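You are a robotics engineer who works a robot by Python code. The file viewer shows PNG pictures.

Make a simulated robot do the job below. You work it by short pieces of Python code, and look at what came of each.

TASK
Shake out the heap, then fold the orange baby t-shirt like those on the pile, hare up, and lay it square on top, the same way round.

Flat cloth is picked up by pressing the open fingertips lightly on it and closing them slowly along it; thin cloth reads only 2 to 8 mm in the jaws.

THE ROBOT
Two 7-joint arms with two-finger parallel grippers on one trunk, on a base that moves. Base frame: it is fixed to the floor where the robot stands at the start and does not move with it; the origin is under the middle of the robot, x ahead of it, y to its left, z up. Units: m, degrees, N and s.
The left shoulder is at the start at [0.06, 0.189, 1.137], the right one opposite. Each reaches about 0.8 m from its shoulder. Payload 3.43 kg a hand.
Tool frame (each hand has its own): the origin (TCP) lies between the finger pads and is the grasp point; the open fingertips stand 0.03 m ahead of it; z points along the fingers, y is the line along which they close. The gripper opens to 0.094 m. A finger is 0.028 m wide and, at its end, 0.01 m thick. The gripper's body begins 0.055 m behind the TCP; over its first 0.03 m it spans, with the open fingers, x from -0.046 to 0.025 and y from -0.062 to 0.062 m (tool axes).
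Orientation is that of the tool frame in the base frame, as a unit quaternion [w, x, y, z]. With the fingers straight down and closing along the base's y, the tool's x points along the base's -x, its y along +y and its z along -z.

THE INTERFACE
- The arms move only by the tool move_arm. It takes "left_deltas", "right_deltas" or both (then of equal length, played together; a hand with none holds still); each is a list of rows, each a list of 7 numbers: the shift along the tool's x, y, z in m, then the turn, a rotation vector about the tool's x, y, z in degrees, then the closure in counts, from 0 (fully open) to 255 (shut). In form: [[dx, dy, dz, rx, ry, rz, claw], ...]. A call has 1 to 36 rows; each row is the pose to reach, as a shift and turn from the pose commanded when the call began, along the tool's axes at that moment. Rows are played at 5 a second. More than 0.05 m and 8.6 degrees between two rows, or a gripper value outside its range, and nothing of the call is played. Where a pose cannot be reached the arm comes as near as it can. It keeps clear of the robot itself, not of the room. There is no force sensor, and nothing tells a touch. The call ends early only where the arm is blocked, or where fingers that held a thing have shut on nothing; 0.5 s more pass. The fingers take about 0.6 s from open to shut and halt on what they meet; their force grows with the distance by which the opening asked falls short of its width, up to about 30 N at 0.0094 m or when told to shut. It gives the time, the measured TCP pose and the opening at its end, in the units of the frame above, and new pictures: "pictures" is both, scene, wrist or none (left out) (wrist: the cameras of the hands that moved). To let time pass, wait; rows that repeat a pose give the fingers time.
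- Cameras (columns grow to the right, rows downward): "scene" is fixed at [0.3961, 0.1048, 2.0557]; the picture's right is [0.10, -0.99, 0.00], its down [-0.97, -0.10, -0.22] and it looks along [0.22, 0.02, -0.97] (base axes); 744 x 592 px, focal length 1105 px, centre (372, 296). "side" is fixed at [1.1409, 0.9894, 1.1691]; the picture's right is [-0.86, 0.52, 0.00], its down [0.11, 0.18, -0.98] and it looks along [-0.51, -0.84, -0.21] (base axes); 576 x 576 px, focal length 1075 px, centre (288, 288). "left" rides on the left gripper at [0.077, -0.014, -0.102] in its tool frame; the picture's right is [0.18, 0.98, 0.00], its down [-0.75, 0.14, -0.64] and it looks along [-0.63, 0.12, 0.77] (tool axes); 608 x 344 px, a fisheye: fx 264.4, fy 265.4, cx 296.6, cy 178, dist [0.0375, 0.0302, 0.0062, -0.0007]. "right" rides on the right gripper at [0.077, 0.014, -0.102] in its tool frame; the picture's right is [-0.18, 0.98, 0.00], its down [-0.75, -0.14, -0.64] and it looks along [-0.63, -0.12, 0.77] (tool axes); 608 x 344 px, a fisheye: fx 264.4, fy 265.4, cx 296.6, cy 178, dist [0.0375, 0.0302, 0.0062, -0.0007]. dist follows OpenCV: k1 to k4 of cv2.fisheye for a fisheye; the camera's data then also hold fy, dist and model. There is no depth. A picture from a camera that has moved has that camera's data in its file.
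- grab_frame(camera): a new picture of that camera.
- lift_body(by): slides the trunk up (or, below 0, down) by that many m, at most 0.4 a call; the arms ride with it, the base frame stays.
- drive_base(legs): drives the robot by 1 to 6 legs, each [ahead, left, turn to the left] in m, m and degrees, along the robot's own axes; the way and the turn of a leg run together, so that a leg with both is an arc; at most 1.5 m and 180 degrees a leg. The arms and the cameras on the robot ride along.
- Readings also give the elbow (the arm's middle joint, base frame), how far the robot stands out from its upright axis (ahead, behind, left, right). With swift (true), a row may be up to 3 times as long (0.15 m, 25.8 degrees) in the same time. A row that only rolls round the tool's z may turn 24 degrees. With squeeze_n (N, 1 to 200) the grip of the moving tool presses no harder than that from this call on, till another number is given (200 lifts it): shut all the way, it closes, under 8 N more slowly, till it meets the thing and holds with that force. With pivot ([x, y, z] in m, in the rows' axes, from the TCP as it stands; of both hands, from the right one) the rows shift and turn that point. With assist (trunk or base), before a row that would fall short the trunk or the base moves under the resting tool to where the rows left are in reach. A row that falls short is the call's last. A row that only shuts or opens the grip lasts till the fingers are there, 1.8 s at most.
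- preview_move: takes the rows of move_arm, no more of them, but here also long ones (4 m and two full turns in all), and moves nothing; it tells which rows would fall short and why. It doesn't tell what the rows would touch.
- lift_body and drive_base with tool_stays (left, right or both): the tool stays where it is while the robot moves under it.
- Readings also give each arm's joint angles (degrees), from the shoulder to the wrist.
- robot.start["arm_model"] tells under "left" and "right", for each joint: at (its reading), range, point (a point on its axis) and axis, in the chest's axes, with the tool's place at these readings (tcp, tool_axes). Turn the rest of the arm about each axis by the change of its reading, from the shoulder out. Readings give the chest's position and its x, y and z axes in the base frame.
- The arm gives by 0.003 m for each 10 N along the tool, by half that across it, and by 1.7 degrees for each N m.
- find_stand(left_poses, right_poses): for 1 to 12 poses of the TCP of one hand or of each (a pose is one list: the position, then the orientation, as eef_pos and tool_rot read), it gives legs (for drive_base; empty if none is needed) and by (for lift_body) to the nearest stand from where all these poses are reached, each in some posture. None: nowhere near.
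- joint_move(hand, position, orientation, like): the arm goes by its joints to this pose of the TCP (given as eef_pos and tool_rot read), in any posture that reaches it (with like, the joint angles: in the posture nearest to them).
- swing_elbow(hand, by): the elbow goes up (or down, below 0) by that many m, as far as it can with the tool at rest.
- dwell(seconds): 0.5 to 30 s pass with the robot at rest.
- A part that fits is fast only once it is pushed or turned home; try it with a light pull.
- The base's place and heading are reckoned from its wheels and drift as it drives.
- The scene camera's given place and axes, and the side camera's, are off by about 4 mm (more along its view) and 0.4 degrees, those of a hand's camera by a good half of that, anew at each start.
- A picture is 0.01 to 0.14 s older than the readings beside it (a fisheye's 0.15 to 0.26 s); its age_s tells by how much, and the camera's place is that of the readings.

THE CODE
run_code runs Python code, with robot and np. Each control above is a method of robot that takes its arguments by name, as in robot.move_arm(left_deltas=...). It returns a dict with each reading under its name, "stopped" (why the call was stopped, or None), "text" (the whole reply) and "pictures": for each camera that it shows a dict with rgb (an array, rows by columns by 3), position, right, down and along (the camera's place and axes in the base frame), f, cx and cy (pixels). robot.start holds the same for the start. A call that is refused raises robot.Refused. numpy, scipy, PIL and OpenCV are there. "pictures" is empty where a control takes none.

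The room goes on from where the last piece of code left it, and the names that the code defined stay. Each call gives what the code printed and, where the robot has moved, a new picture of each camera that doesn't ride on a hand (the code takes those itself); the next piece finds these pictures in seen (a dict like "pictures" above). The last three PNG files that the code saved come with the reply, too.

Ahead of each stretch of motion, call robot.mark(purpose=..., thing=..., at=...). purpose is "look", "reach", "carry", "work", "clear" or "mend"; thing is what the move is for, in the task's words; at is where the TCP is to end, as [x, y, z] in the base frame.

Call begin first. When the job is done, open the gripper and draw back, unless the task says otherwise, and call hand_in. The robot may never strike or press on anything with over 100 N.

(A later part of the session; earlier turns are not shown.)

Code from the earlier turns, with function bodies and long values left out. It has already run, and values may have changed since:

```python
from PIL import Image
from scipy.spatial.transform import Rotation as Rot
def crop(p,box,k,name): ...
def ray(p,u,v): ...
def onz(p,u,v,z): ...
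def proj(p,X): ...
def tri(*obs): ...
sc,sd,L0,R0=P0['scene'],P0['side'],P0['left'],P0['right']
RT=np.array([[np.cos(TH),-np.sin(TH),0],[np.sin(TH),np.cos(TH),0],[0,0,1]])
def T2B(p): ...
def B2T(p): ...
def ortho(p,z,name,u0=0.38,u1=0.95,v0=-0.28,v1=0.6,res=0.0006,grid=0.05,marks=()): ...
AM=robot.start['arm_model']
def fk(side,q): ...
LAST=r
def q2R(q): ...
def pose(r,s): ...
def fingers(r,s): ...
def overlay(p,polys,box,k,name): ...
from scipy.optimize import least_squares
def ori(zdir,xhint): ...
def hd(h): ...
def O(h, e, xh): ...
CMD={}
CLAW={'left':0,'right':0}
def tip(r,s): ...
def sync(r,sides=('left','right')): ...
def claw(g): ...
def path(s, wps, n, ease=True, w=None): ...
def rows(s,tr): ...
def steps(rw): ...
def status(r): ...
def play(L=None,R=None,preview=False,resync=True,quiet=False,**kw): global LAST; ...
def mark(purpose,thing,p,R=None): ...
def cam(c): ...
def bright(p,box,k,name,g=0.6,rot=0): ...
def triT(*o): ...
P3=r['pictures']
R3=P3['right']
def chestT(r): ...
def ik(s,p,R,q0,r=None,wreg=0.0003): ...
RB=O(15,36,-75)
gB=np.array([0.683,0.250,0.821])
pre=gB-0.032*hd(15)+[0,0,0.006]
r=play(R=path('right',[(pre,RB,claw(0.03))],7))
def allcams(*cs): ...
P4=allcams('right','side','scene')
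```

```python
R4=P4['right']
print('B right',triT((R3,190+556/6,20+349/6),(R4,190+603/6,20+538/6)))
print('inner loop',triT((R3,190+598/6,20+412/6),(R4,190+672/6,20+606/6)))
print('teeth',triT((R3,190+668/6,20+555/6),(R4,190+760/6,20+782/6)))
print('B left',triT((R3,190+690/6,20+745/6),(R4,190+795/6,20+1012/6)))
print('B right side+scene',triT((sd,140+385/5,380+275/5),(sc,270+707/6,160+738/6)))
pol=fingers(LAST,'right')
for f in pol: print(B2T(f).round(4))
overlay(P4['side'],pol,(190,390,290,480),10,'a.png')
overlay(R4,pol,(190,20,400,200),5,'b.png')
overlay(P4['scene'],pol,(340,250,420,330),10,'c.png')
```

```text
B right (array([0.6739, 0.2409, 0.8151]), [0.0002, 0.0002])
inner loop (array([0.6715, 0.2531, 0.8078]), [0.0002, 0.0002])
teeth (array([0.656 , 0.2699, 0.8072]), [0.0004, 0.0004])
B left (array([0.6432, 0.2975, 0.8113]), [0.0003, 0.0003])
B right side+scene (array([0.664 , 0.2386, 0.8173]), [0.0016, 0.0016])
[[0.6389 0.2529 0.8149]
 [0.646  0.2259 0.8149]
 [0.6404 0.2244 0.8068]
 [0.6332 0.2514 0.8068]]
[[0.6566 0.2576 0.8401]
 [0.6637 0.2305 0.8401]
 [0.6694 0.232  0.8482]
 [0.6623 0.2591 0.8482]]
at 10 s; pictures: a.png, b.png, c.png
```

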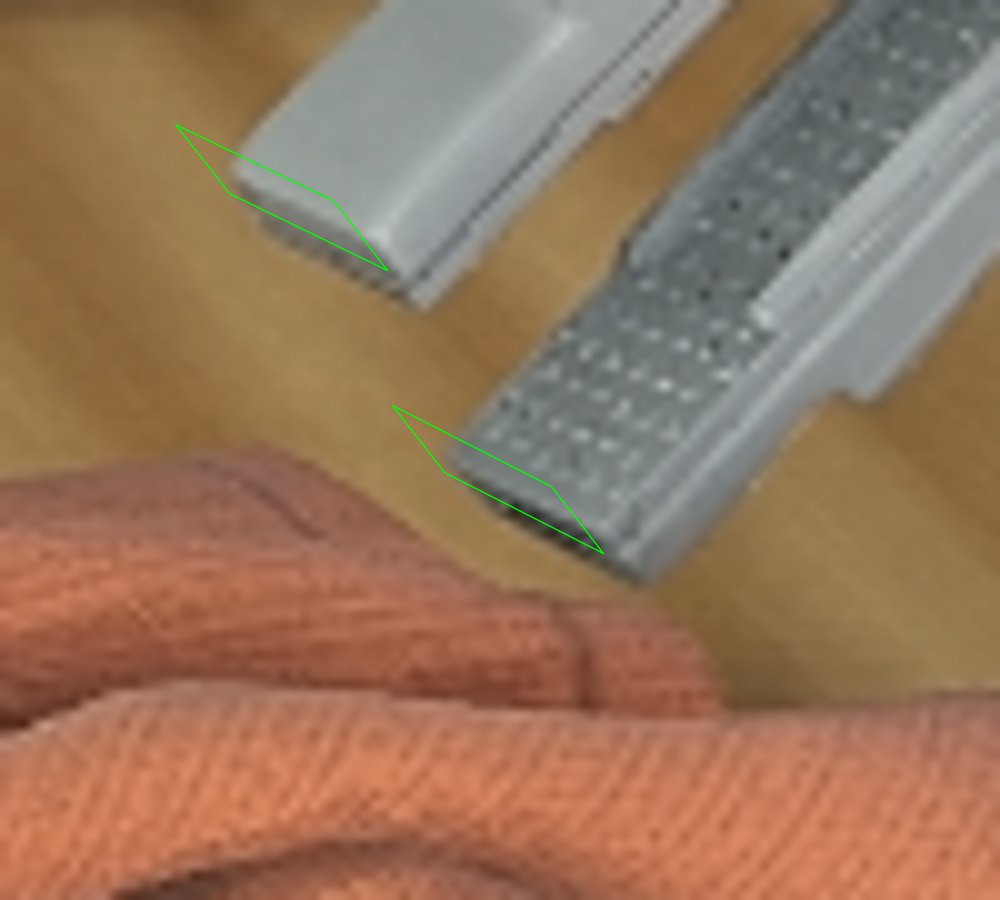

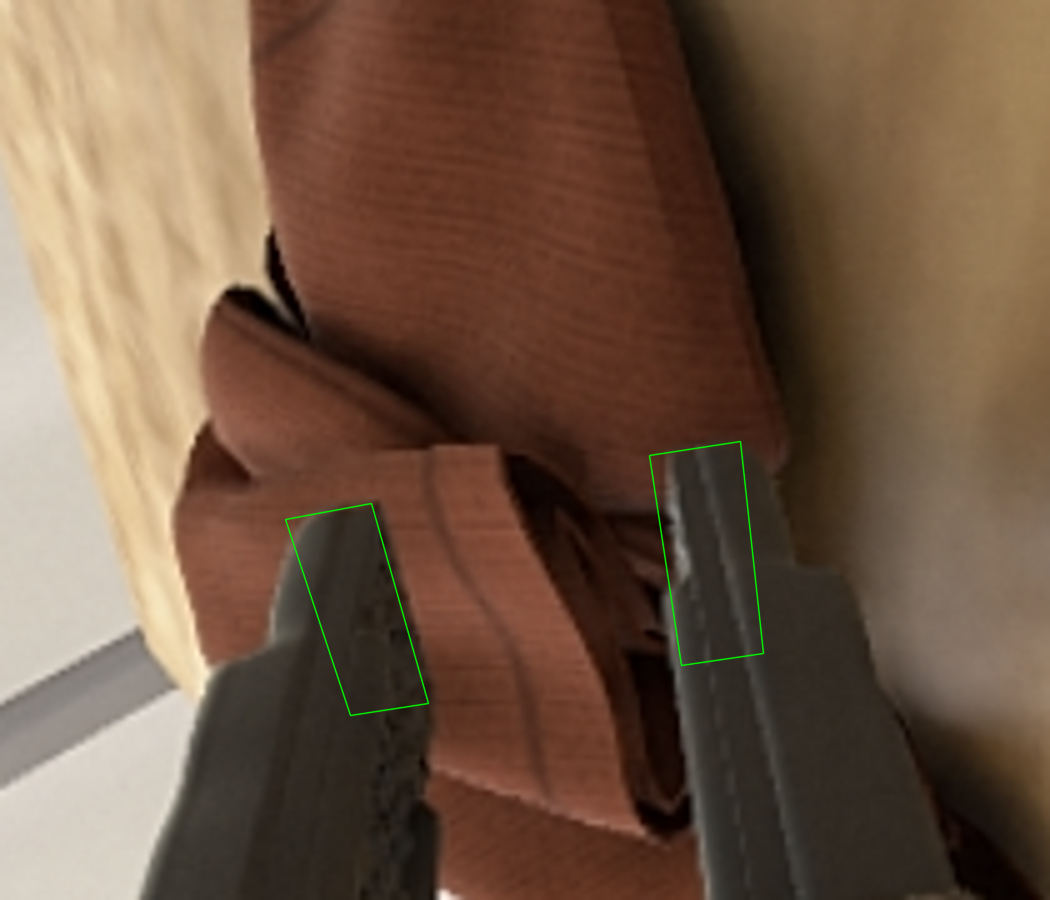

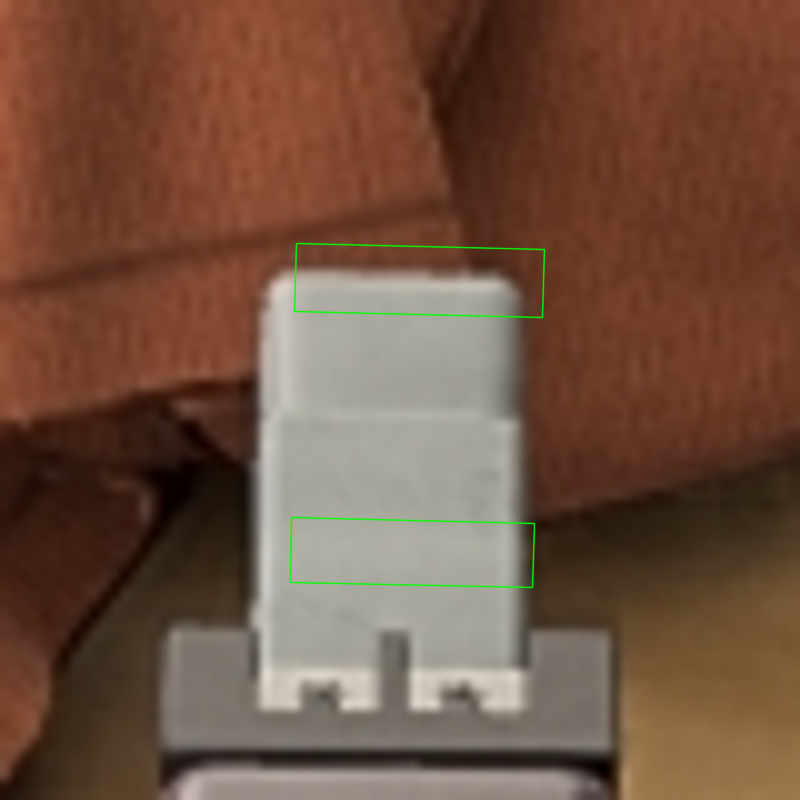

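```python
gB=np.array([0.687,0.250,0.815])
t1=path('right',[(gB-0.016*hd(15)+[0,0,0.001],None,None),(gB,None,None)],5)
t1+=[(gB,t1[-1][1],c) for c in (200,230,255,255)]
mark('reach','hem corner of the orange baby t-shirt',gB,RB)
r=play(R=t1)
p=cam('right');bright(p,(190,20,400,200),5,'a.png')
R2=O(2,55,-88);p2=np.array([0.665,0.185,0.885])
t2=path('right',[(gB+[-0.006,-0.012,0.025],O(10,42,-80),None),(p2,R2,None)],9)
ok=play(R=t2,preview=True)
if 'every row' in ok and r['right_finger_gap']>0.0015:
    mark('work','shake out the heap: lift the hem corner',p2,R2)
    r=play(R=t2)
    P5=allcams('right','side','scene')
    bright(P5['right'],(100,0,500,260),3.2,'b.png')
    crop(P5['scene'],(270,160,480,360),6,'c.png')
```

```text
right err mm [0.5 0.2 0.4] deg 0.36
left tip [0.5943 0.5301 0.9987] z [ 0.008  0.001 -1.   ] x [-1.     0.014 -0.008] gap 0.094 q [19.7, 18.5, 9.8, 108.5, 0.2, 42.7, -19.9]
right tip [0.6875 0.2502 0.8154] z [ 0.784  0.208 -0.586] x [ 0.253 -0.968 -0.006] gap 0.0041 q [-33.3, 23.4, 81.6, 59.5, -157.3, 39.8, 83.1]
t 12.4 stopped None chest [0.183 0.223 1.134]
{'right_deltas': (9, (np.float64(0.0169), np.float64(3.53)))}
every row is in reach
right err mm [-0.1 -0.1 -0.2] deg 0.3
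left tip [0.5943 0.5299 0.9987] z [ 0.006  0.    -1.   ] x [-1.     0.014 -0.006] gap 0.094 q [19.7, 18.5, 9.8, 108.5, 0.2, 42.7, -19.9]
right tip [0.6649 0.1849 0.8848] z [ 0.577  0.02  -0.817] x [ 0.038 -0.999  0.002] gap 0.0041 q [-27.7, 9.9, 59.7, 87.7, -124.6, 17.3, 56.5]
t 14.6 stopped None chest [0.183 0.223 1.134]
at 15 s; pictures: scene, side, a.png, b.png, c.png
```

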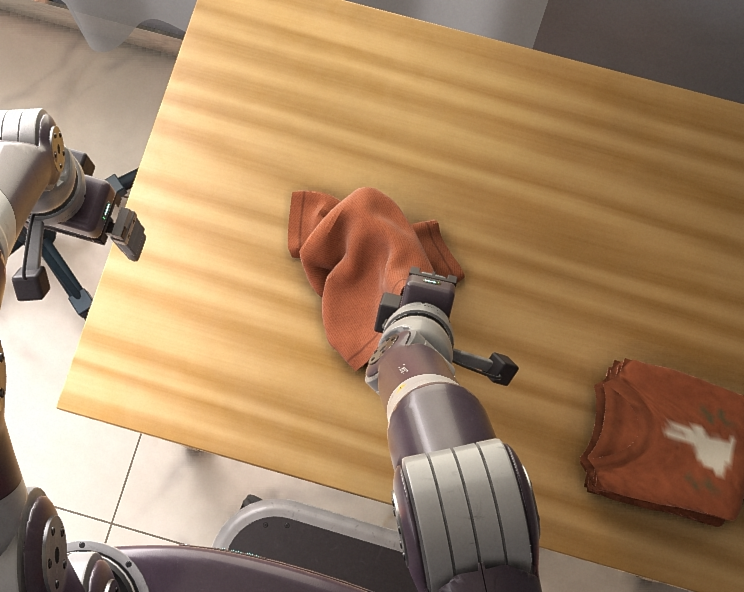

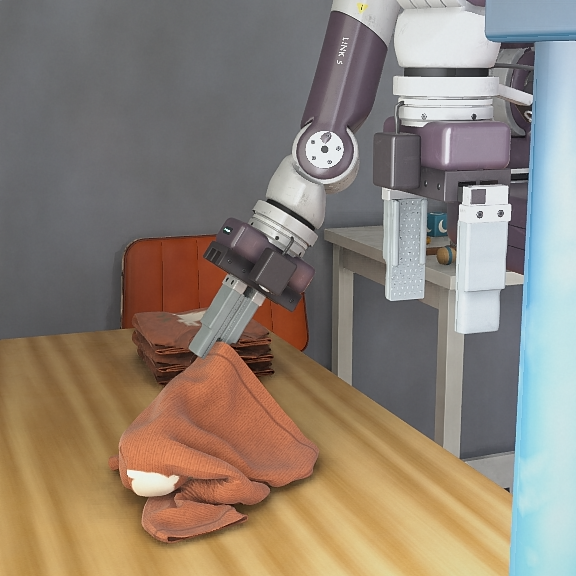

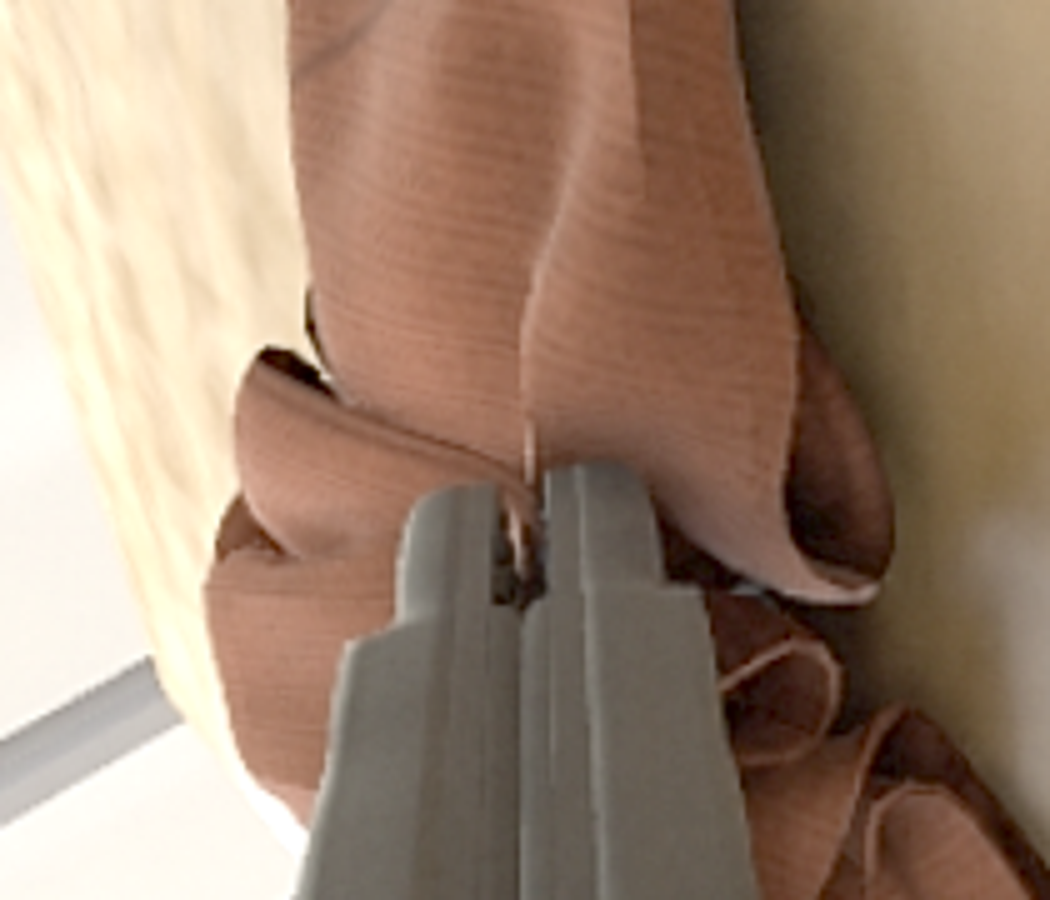

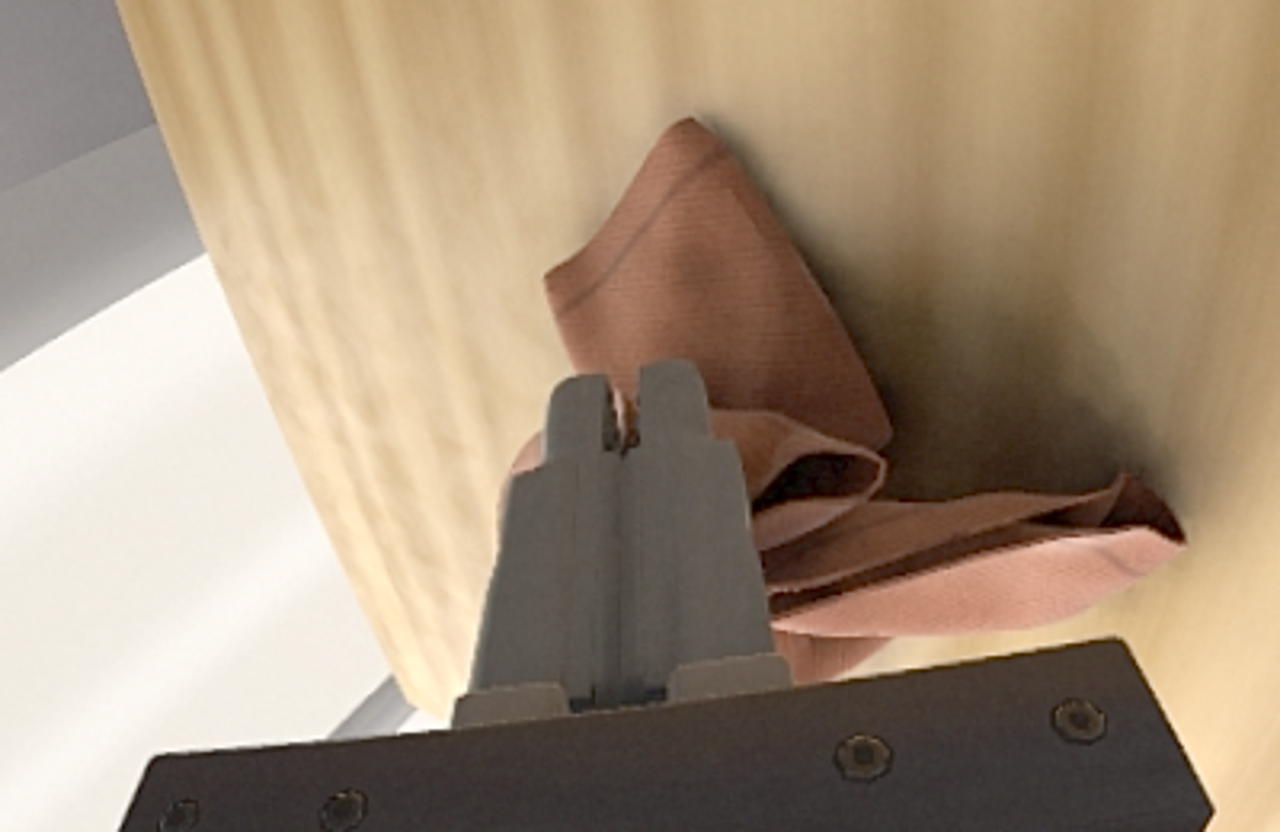

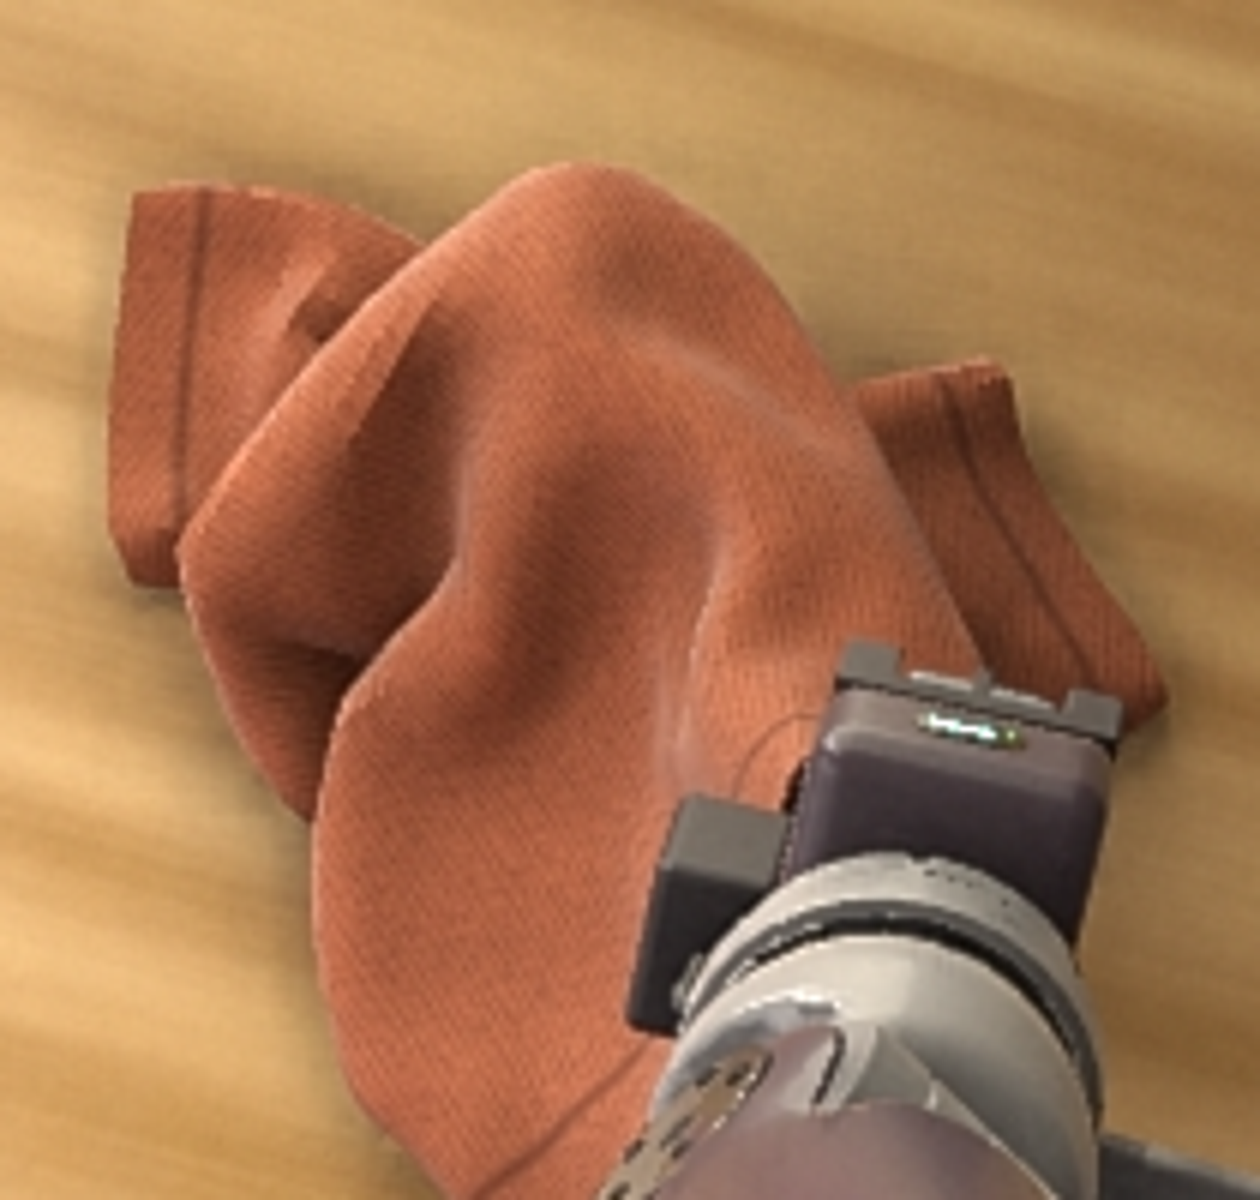

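```python
P5['left']=cam('left')
bright(P5['side'],(180,320,340,520),6,'a.png',g=0.8)
bright(P5['left'],(60,0,260,180),6,'b.png',g=0.7)
bright(P5['scene'],(300,270,420,390),9,'c.png',g=0.8)
```

```text
at 15 s; pictures: a.png, b.png, c.png
```

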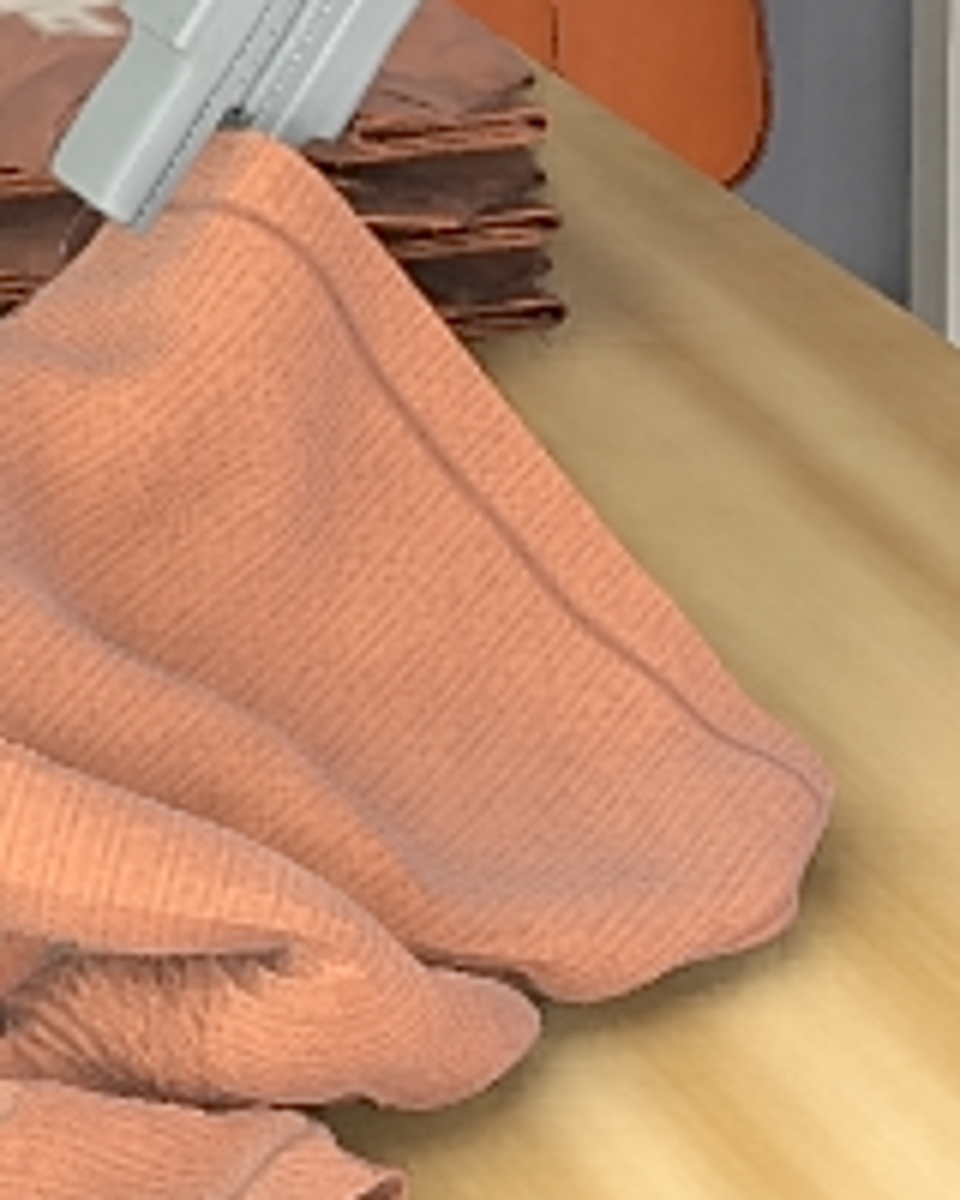

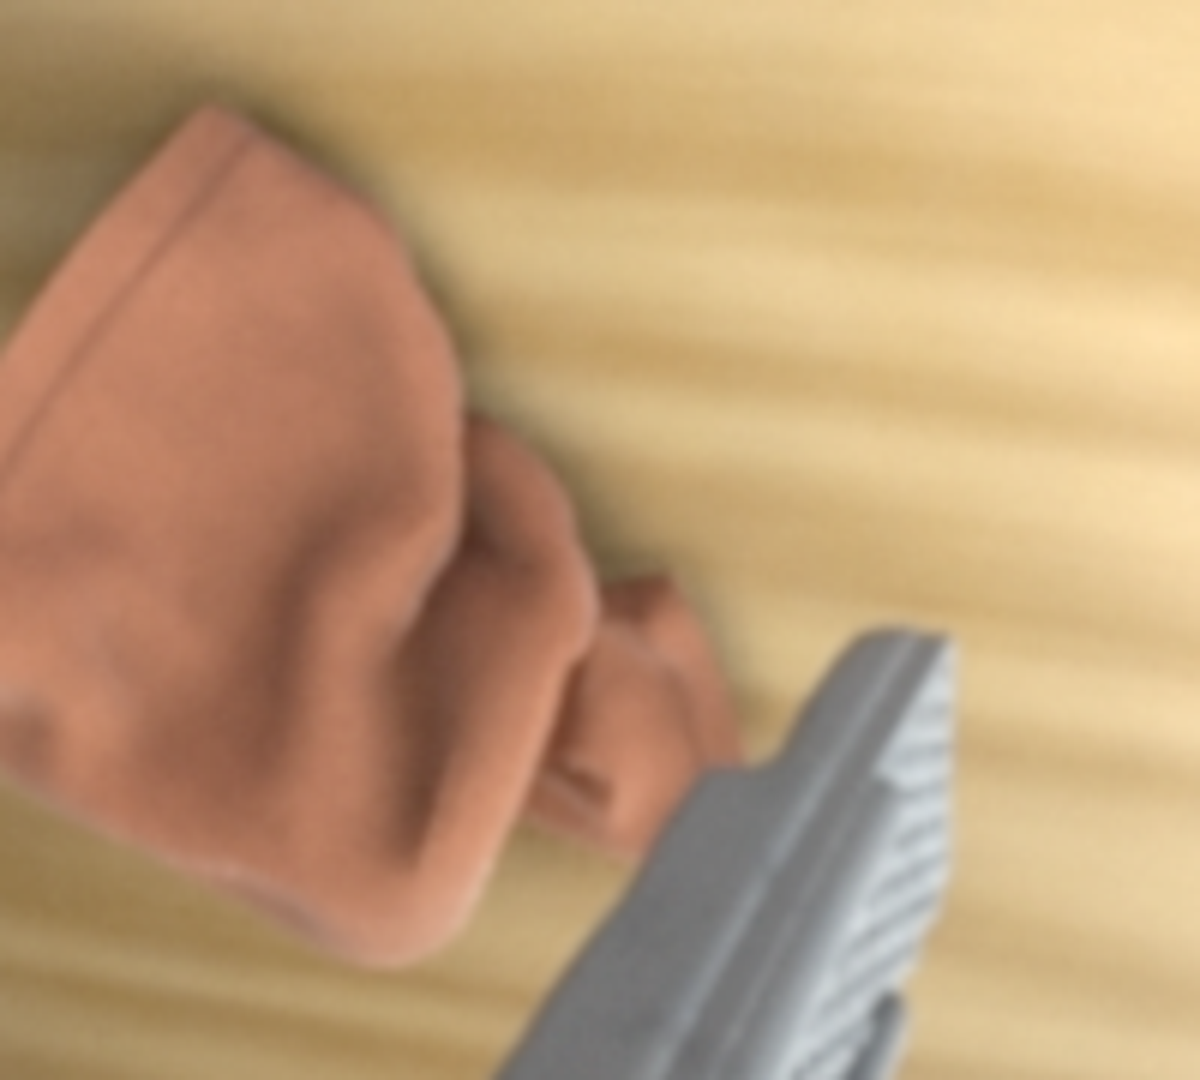

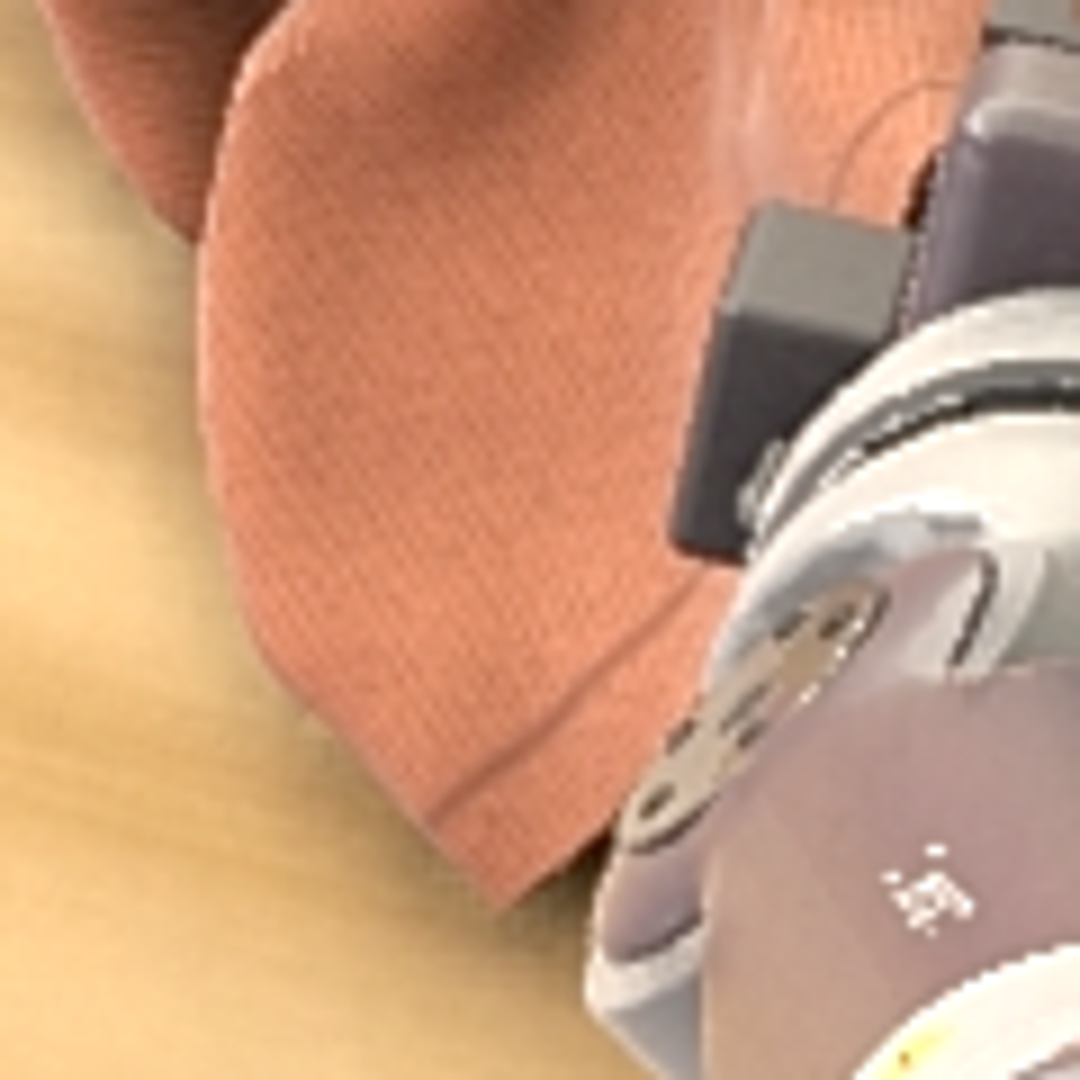

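```python
S5,D5,L5,R5=P5['scene'],P5['side'],P5['left'],P5['right']
c_s=(S5,300+500/9,270+910/9);c_d=(D5,180+833/6,320+785/6);c_l=(L5,60+210/6,100/6);c_r=(R5,100+1186/3.2,541/3.2)
print('corner',triT(c_s,c_d),triT(c_s,c_l),triT(c_s,c_r),triT(c_l,c_r))
print('stitch end',triT((S5,300+428/9,270+825/9),(D5,180+822/6,320+812/6)),triT((S5,300+428/9,270+825/9),(L5,60+257/6,130/6)))
print('seam',triT((S5,300+262/9,270+650/9),(D5,180+793/6,320+918/6)),triT((S5,300+262/9,270+650/9),(L5,60+372/6,208/6)))
print('low corner by table', B2T(onz(R5,100+1125/3.2,474/3.2,0.785)))
# points along stitch line: scene point, best match on side-camera stitch polyline
pl=np.array([(822,812),(790,775),(715,730),(640,665),(560,595),(470,490),(390,395),(320,270),(250,215)])/6+[180,320]
dense=np.concatenate([np.linspace(pl[i],pl[i+1],30) for i in range(len(pl)-1)])
for q in [(520,755),(600,675),(700,575)]:
    res=[triT((S5,300+q[0]/9,270+q[1]/9),(D5,*d)) for d in dense]
    print(min(res,key=lambda a:a[1][0]))
```

```text
corner (array([0.5606, 0.2469, 0.7899]), [0.0003, 0.0003]) (array([0.564 , 0.2469, 0.7877]), [0.0028, 0.0028]) (array([0.5632, 0.2476, 0.7855]), [0.0018, 0.0018]) (array([0.5659, 0.2468, 0.788 ]), [0.0009, 0.0009])
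stitch end (array([0.5681, 0.2591, 0.7906]), [0.0008, 0.0008]) (array([0.5716, 0.2591, 0.7876]), [0.0024, 0.0024])
seam (array([0.5848, 0.2868, 0.7851]), [0.0011, 0.0011]) (array([0.5893, 0.2867, 0.7851]), [0.0034, 0.0034])
low corner by table [0.58524991 0.23354145 0.785     ]
(array([0.579 , 0.2494, 0.8008]), [0.0001, 0.0001])
(array([0.5901, 0.2418, 0.8108]), [0.0001, 0.0001])
(array([0.6037, 0.2325, 0.8246]), [0.0001, 0.0001])
at 15 s; pictures: none, as the robot has not moved
```

```python
def V(xh): return ori([0,0,-1],hd(xh))
pR=np.array([0.625,0.128,0.845]);RR=V(-80)
pL=np.array([0.572,0.258,0.845]);RL=V(118)
tR=path('right',[([0.648,0.15,0.875],O(-8,72,-88),None),(pR,RR,None)],10);tR+=[tR[-1]]*4
tL=path('left',[([0.58,0.36,0.93],V(140),claw(0.07)),(pL,RL,claw(0.055))],14)
ok=play(L=tL,R=tR,preview=True)
if 'every row' in ok:
    mark('reach','other hem corner of the orange baby t-shirt',pL,RL)
    r=play(L=tL,R=tR)
    P6=allcams('left','right','side','scene')
    bright(P6['left'],(100,0,500,260),3.2,'a.png',g=0.8)
    bright(P6['right'],(100,0,500,260),3.2,'b.png',g=0.8)
    crop(P6['side'],(120,330,400,560),4.5,'c.png')
```

```text
{'left_deltas': (14, (np.float64(0.031), np.float64(5.46))), 'right_deltas': (14, (np.float64(0.0101), np.float64(5.02)))}
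every row is in reach
left err mm [1.5 1.2 0.1] deg 0.33
right err mm [ 0.2  0.6 -0.2] deg 0.39
left tip [0.5735 0.2592 0.8451] z [-0.004  0.002 -1.   ] x [-0.473  0.881  0.003] gap 0.0544 q [-24.0, 34.3, 21.7, 104.9, -0.3, 19.2, -36.8]
right tip [0.6252 0.1286 0.8448] z [-0.006 -0.001 -1.   ] x [ 0.17  -0.985  0.   ] gap 0.0037 q [-14.8, 55.0, -12.2, 115.0, 0.1, 22.4, -85.9]
t 18.9 stopped None chest [0.183 0.222 1.134]
at 19 s; pictures: scene, side, a.png, b.png, c.png
```

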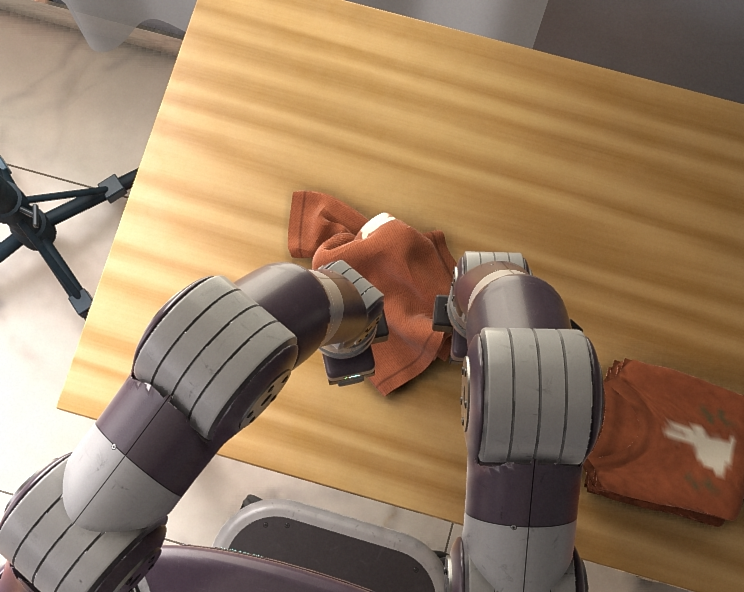

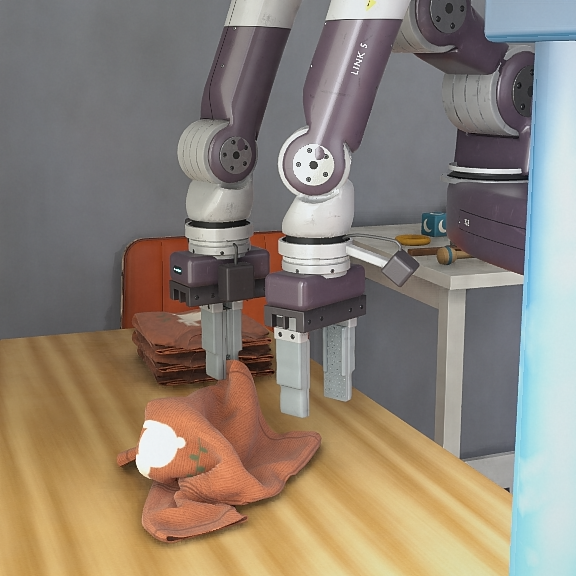

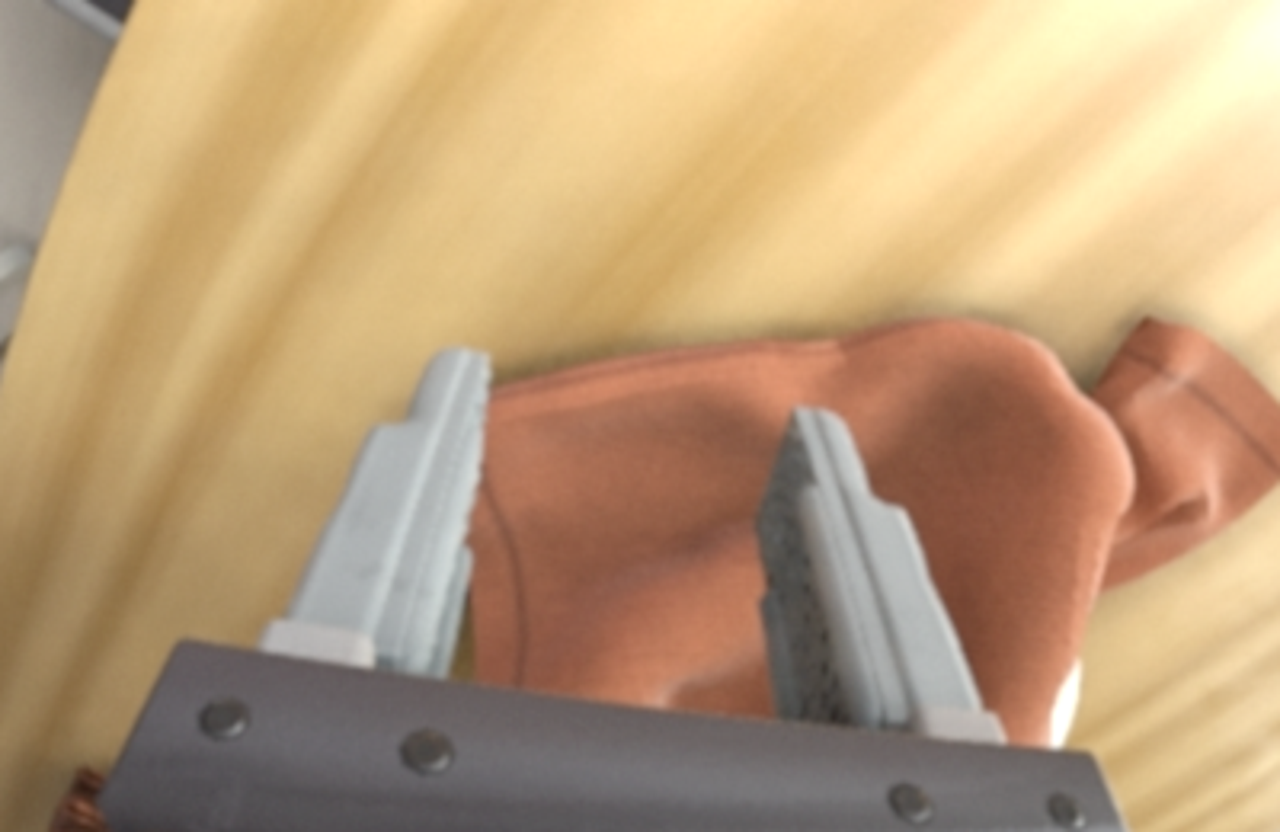

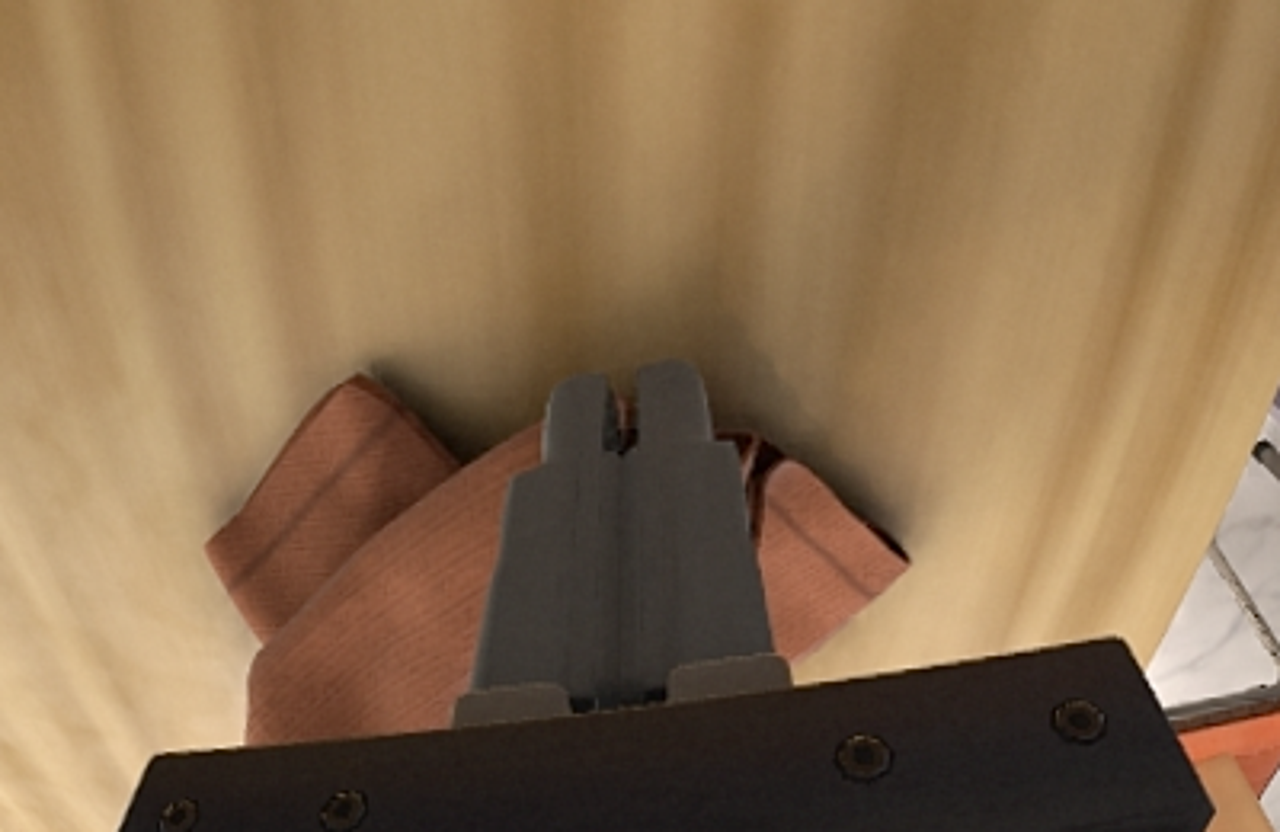

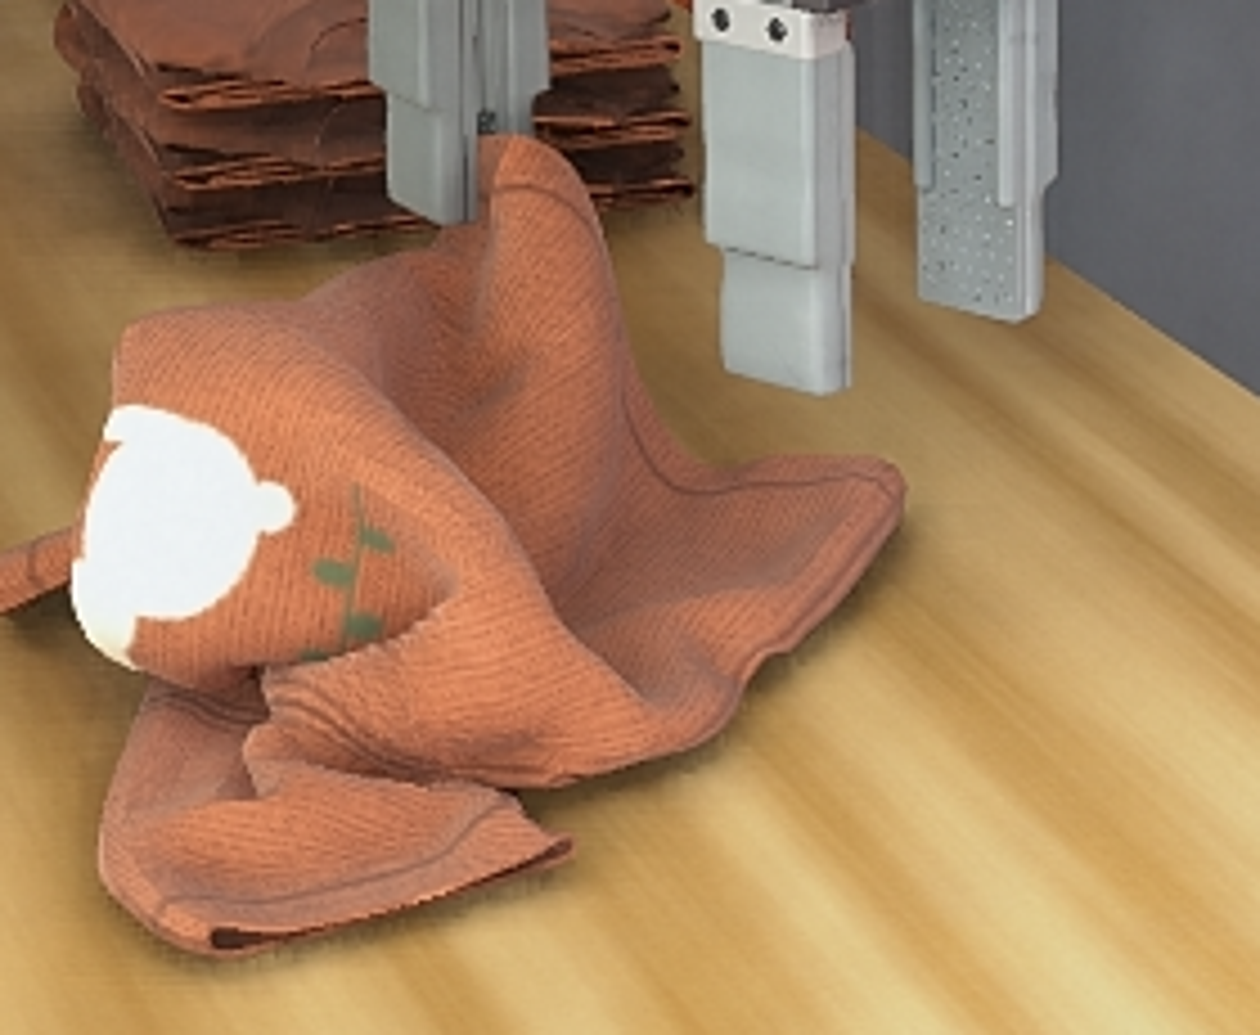

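```python
S6,D6,L6,R6=P6['scene'],P6['side'],P6['left'],P6['right']
print(triT((S6,386,395.5),(D6,120+902/4.5,330+470/4.5)),triT((S6,386,395.5),(R6,100+910/3.2,562/3.2)))
a=ortho(S6,0.79,None,0.50,0.68,0.10,0.34,0.0004,0.02)
b=ortho(L6,0.793,None,0.50,0.68,0.10,0.34,0.0004,0.02)
c=ortho(R6,0.793,None,0.50,0.68,0.10,0.34,0.0004,0.02)
Image.fromarray(np.vstack([np.hstack([a,b]),np.hstack([c,c*0])])).save('a.png')
```

```text
(array([0.5423, 0.2056, 0.7908]), [0.001, 0.001]) (array([0.5434, 0.2052, 0.7886]), [0.0, 0.0])
at 19 s; pictures: a.png
```

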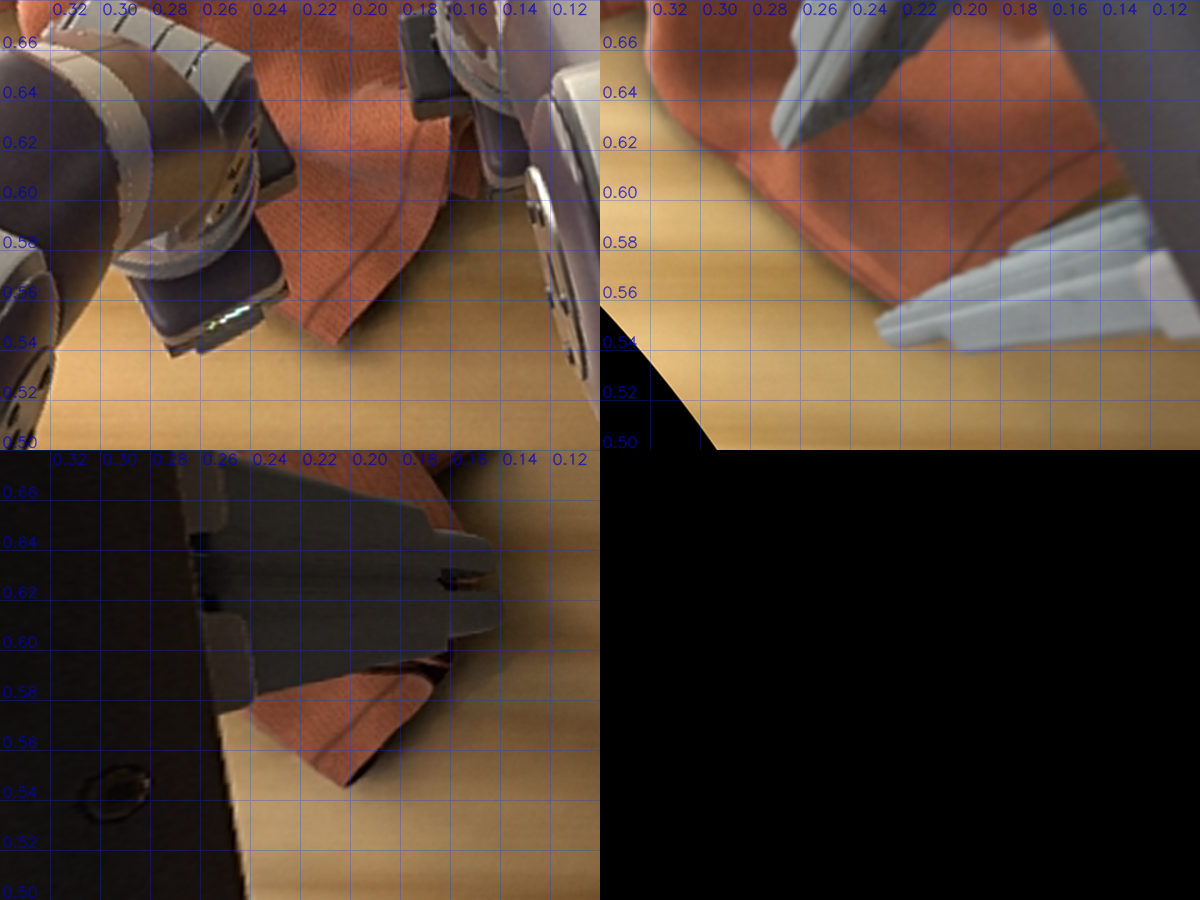

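```python
RL=V(138);gL=np.array([0.565,0.208,0.783])
RR=O(110,72,-80)
tL=path('left',[(gL+[0,0.004,0.028],RL,None),(gL,None,None)],9)
tR=path('right',[(CMD['right'][0]+[0,0,0.002],RR,None)],6);tR+=[tR[-1]]*3
ok=play(L=tL,R=tR,preview=True)
if 'every row' in ok:
    mark('reach','other hem corner of the orange baby t-shirt',gL,RL)
    r=play(L=tL,R=tR,resync=False);sync(r,('right',))
    P7=allcams('left','side')
    bright(P7['left'],(190,40,420,220),5,'a.png',g=0.8)
    overlay(P7['side'],fingers(r,'left'),(240,380,380,500),8,'b.png')
```

```text
{'left_deltas': (9, (np.float64(0.0144), np.float64(3.81))), 'right_deltas': (9, (np.float64(0.0022), np.float64(4.27)))}
every row is in reach
left err mm [-0.4 -0.6  1. ] deg 0.16
right err mm [-0.7 -0.5 -0.2] deg 0.48
left tip [0.5646 0.2074 0.784 ] z [ 0.001  0.002 -1.   ] x [-0.742  0.671  0.001] gap 0.0548 q [-31.7, 45.4, 23.2, 96.1, -0.7, 15.3, -9.0]
right tip [0.6244 0.1281 0.8466] z [-0.106  0.293 -0.95 ] x [ 0.156 -0.939 -0.307] gap 0.0037 q [-4.6, 57.5, -11.8, 111.2, 33.6, 32.8, -126.1]
t 21.2 stopped None chest [0.183 0.222 1.134]
at 21 s; pictures: scene, side, a.png, b.png
```

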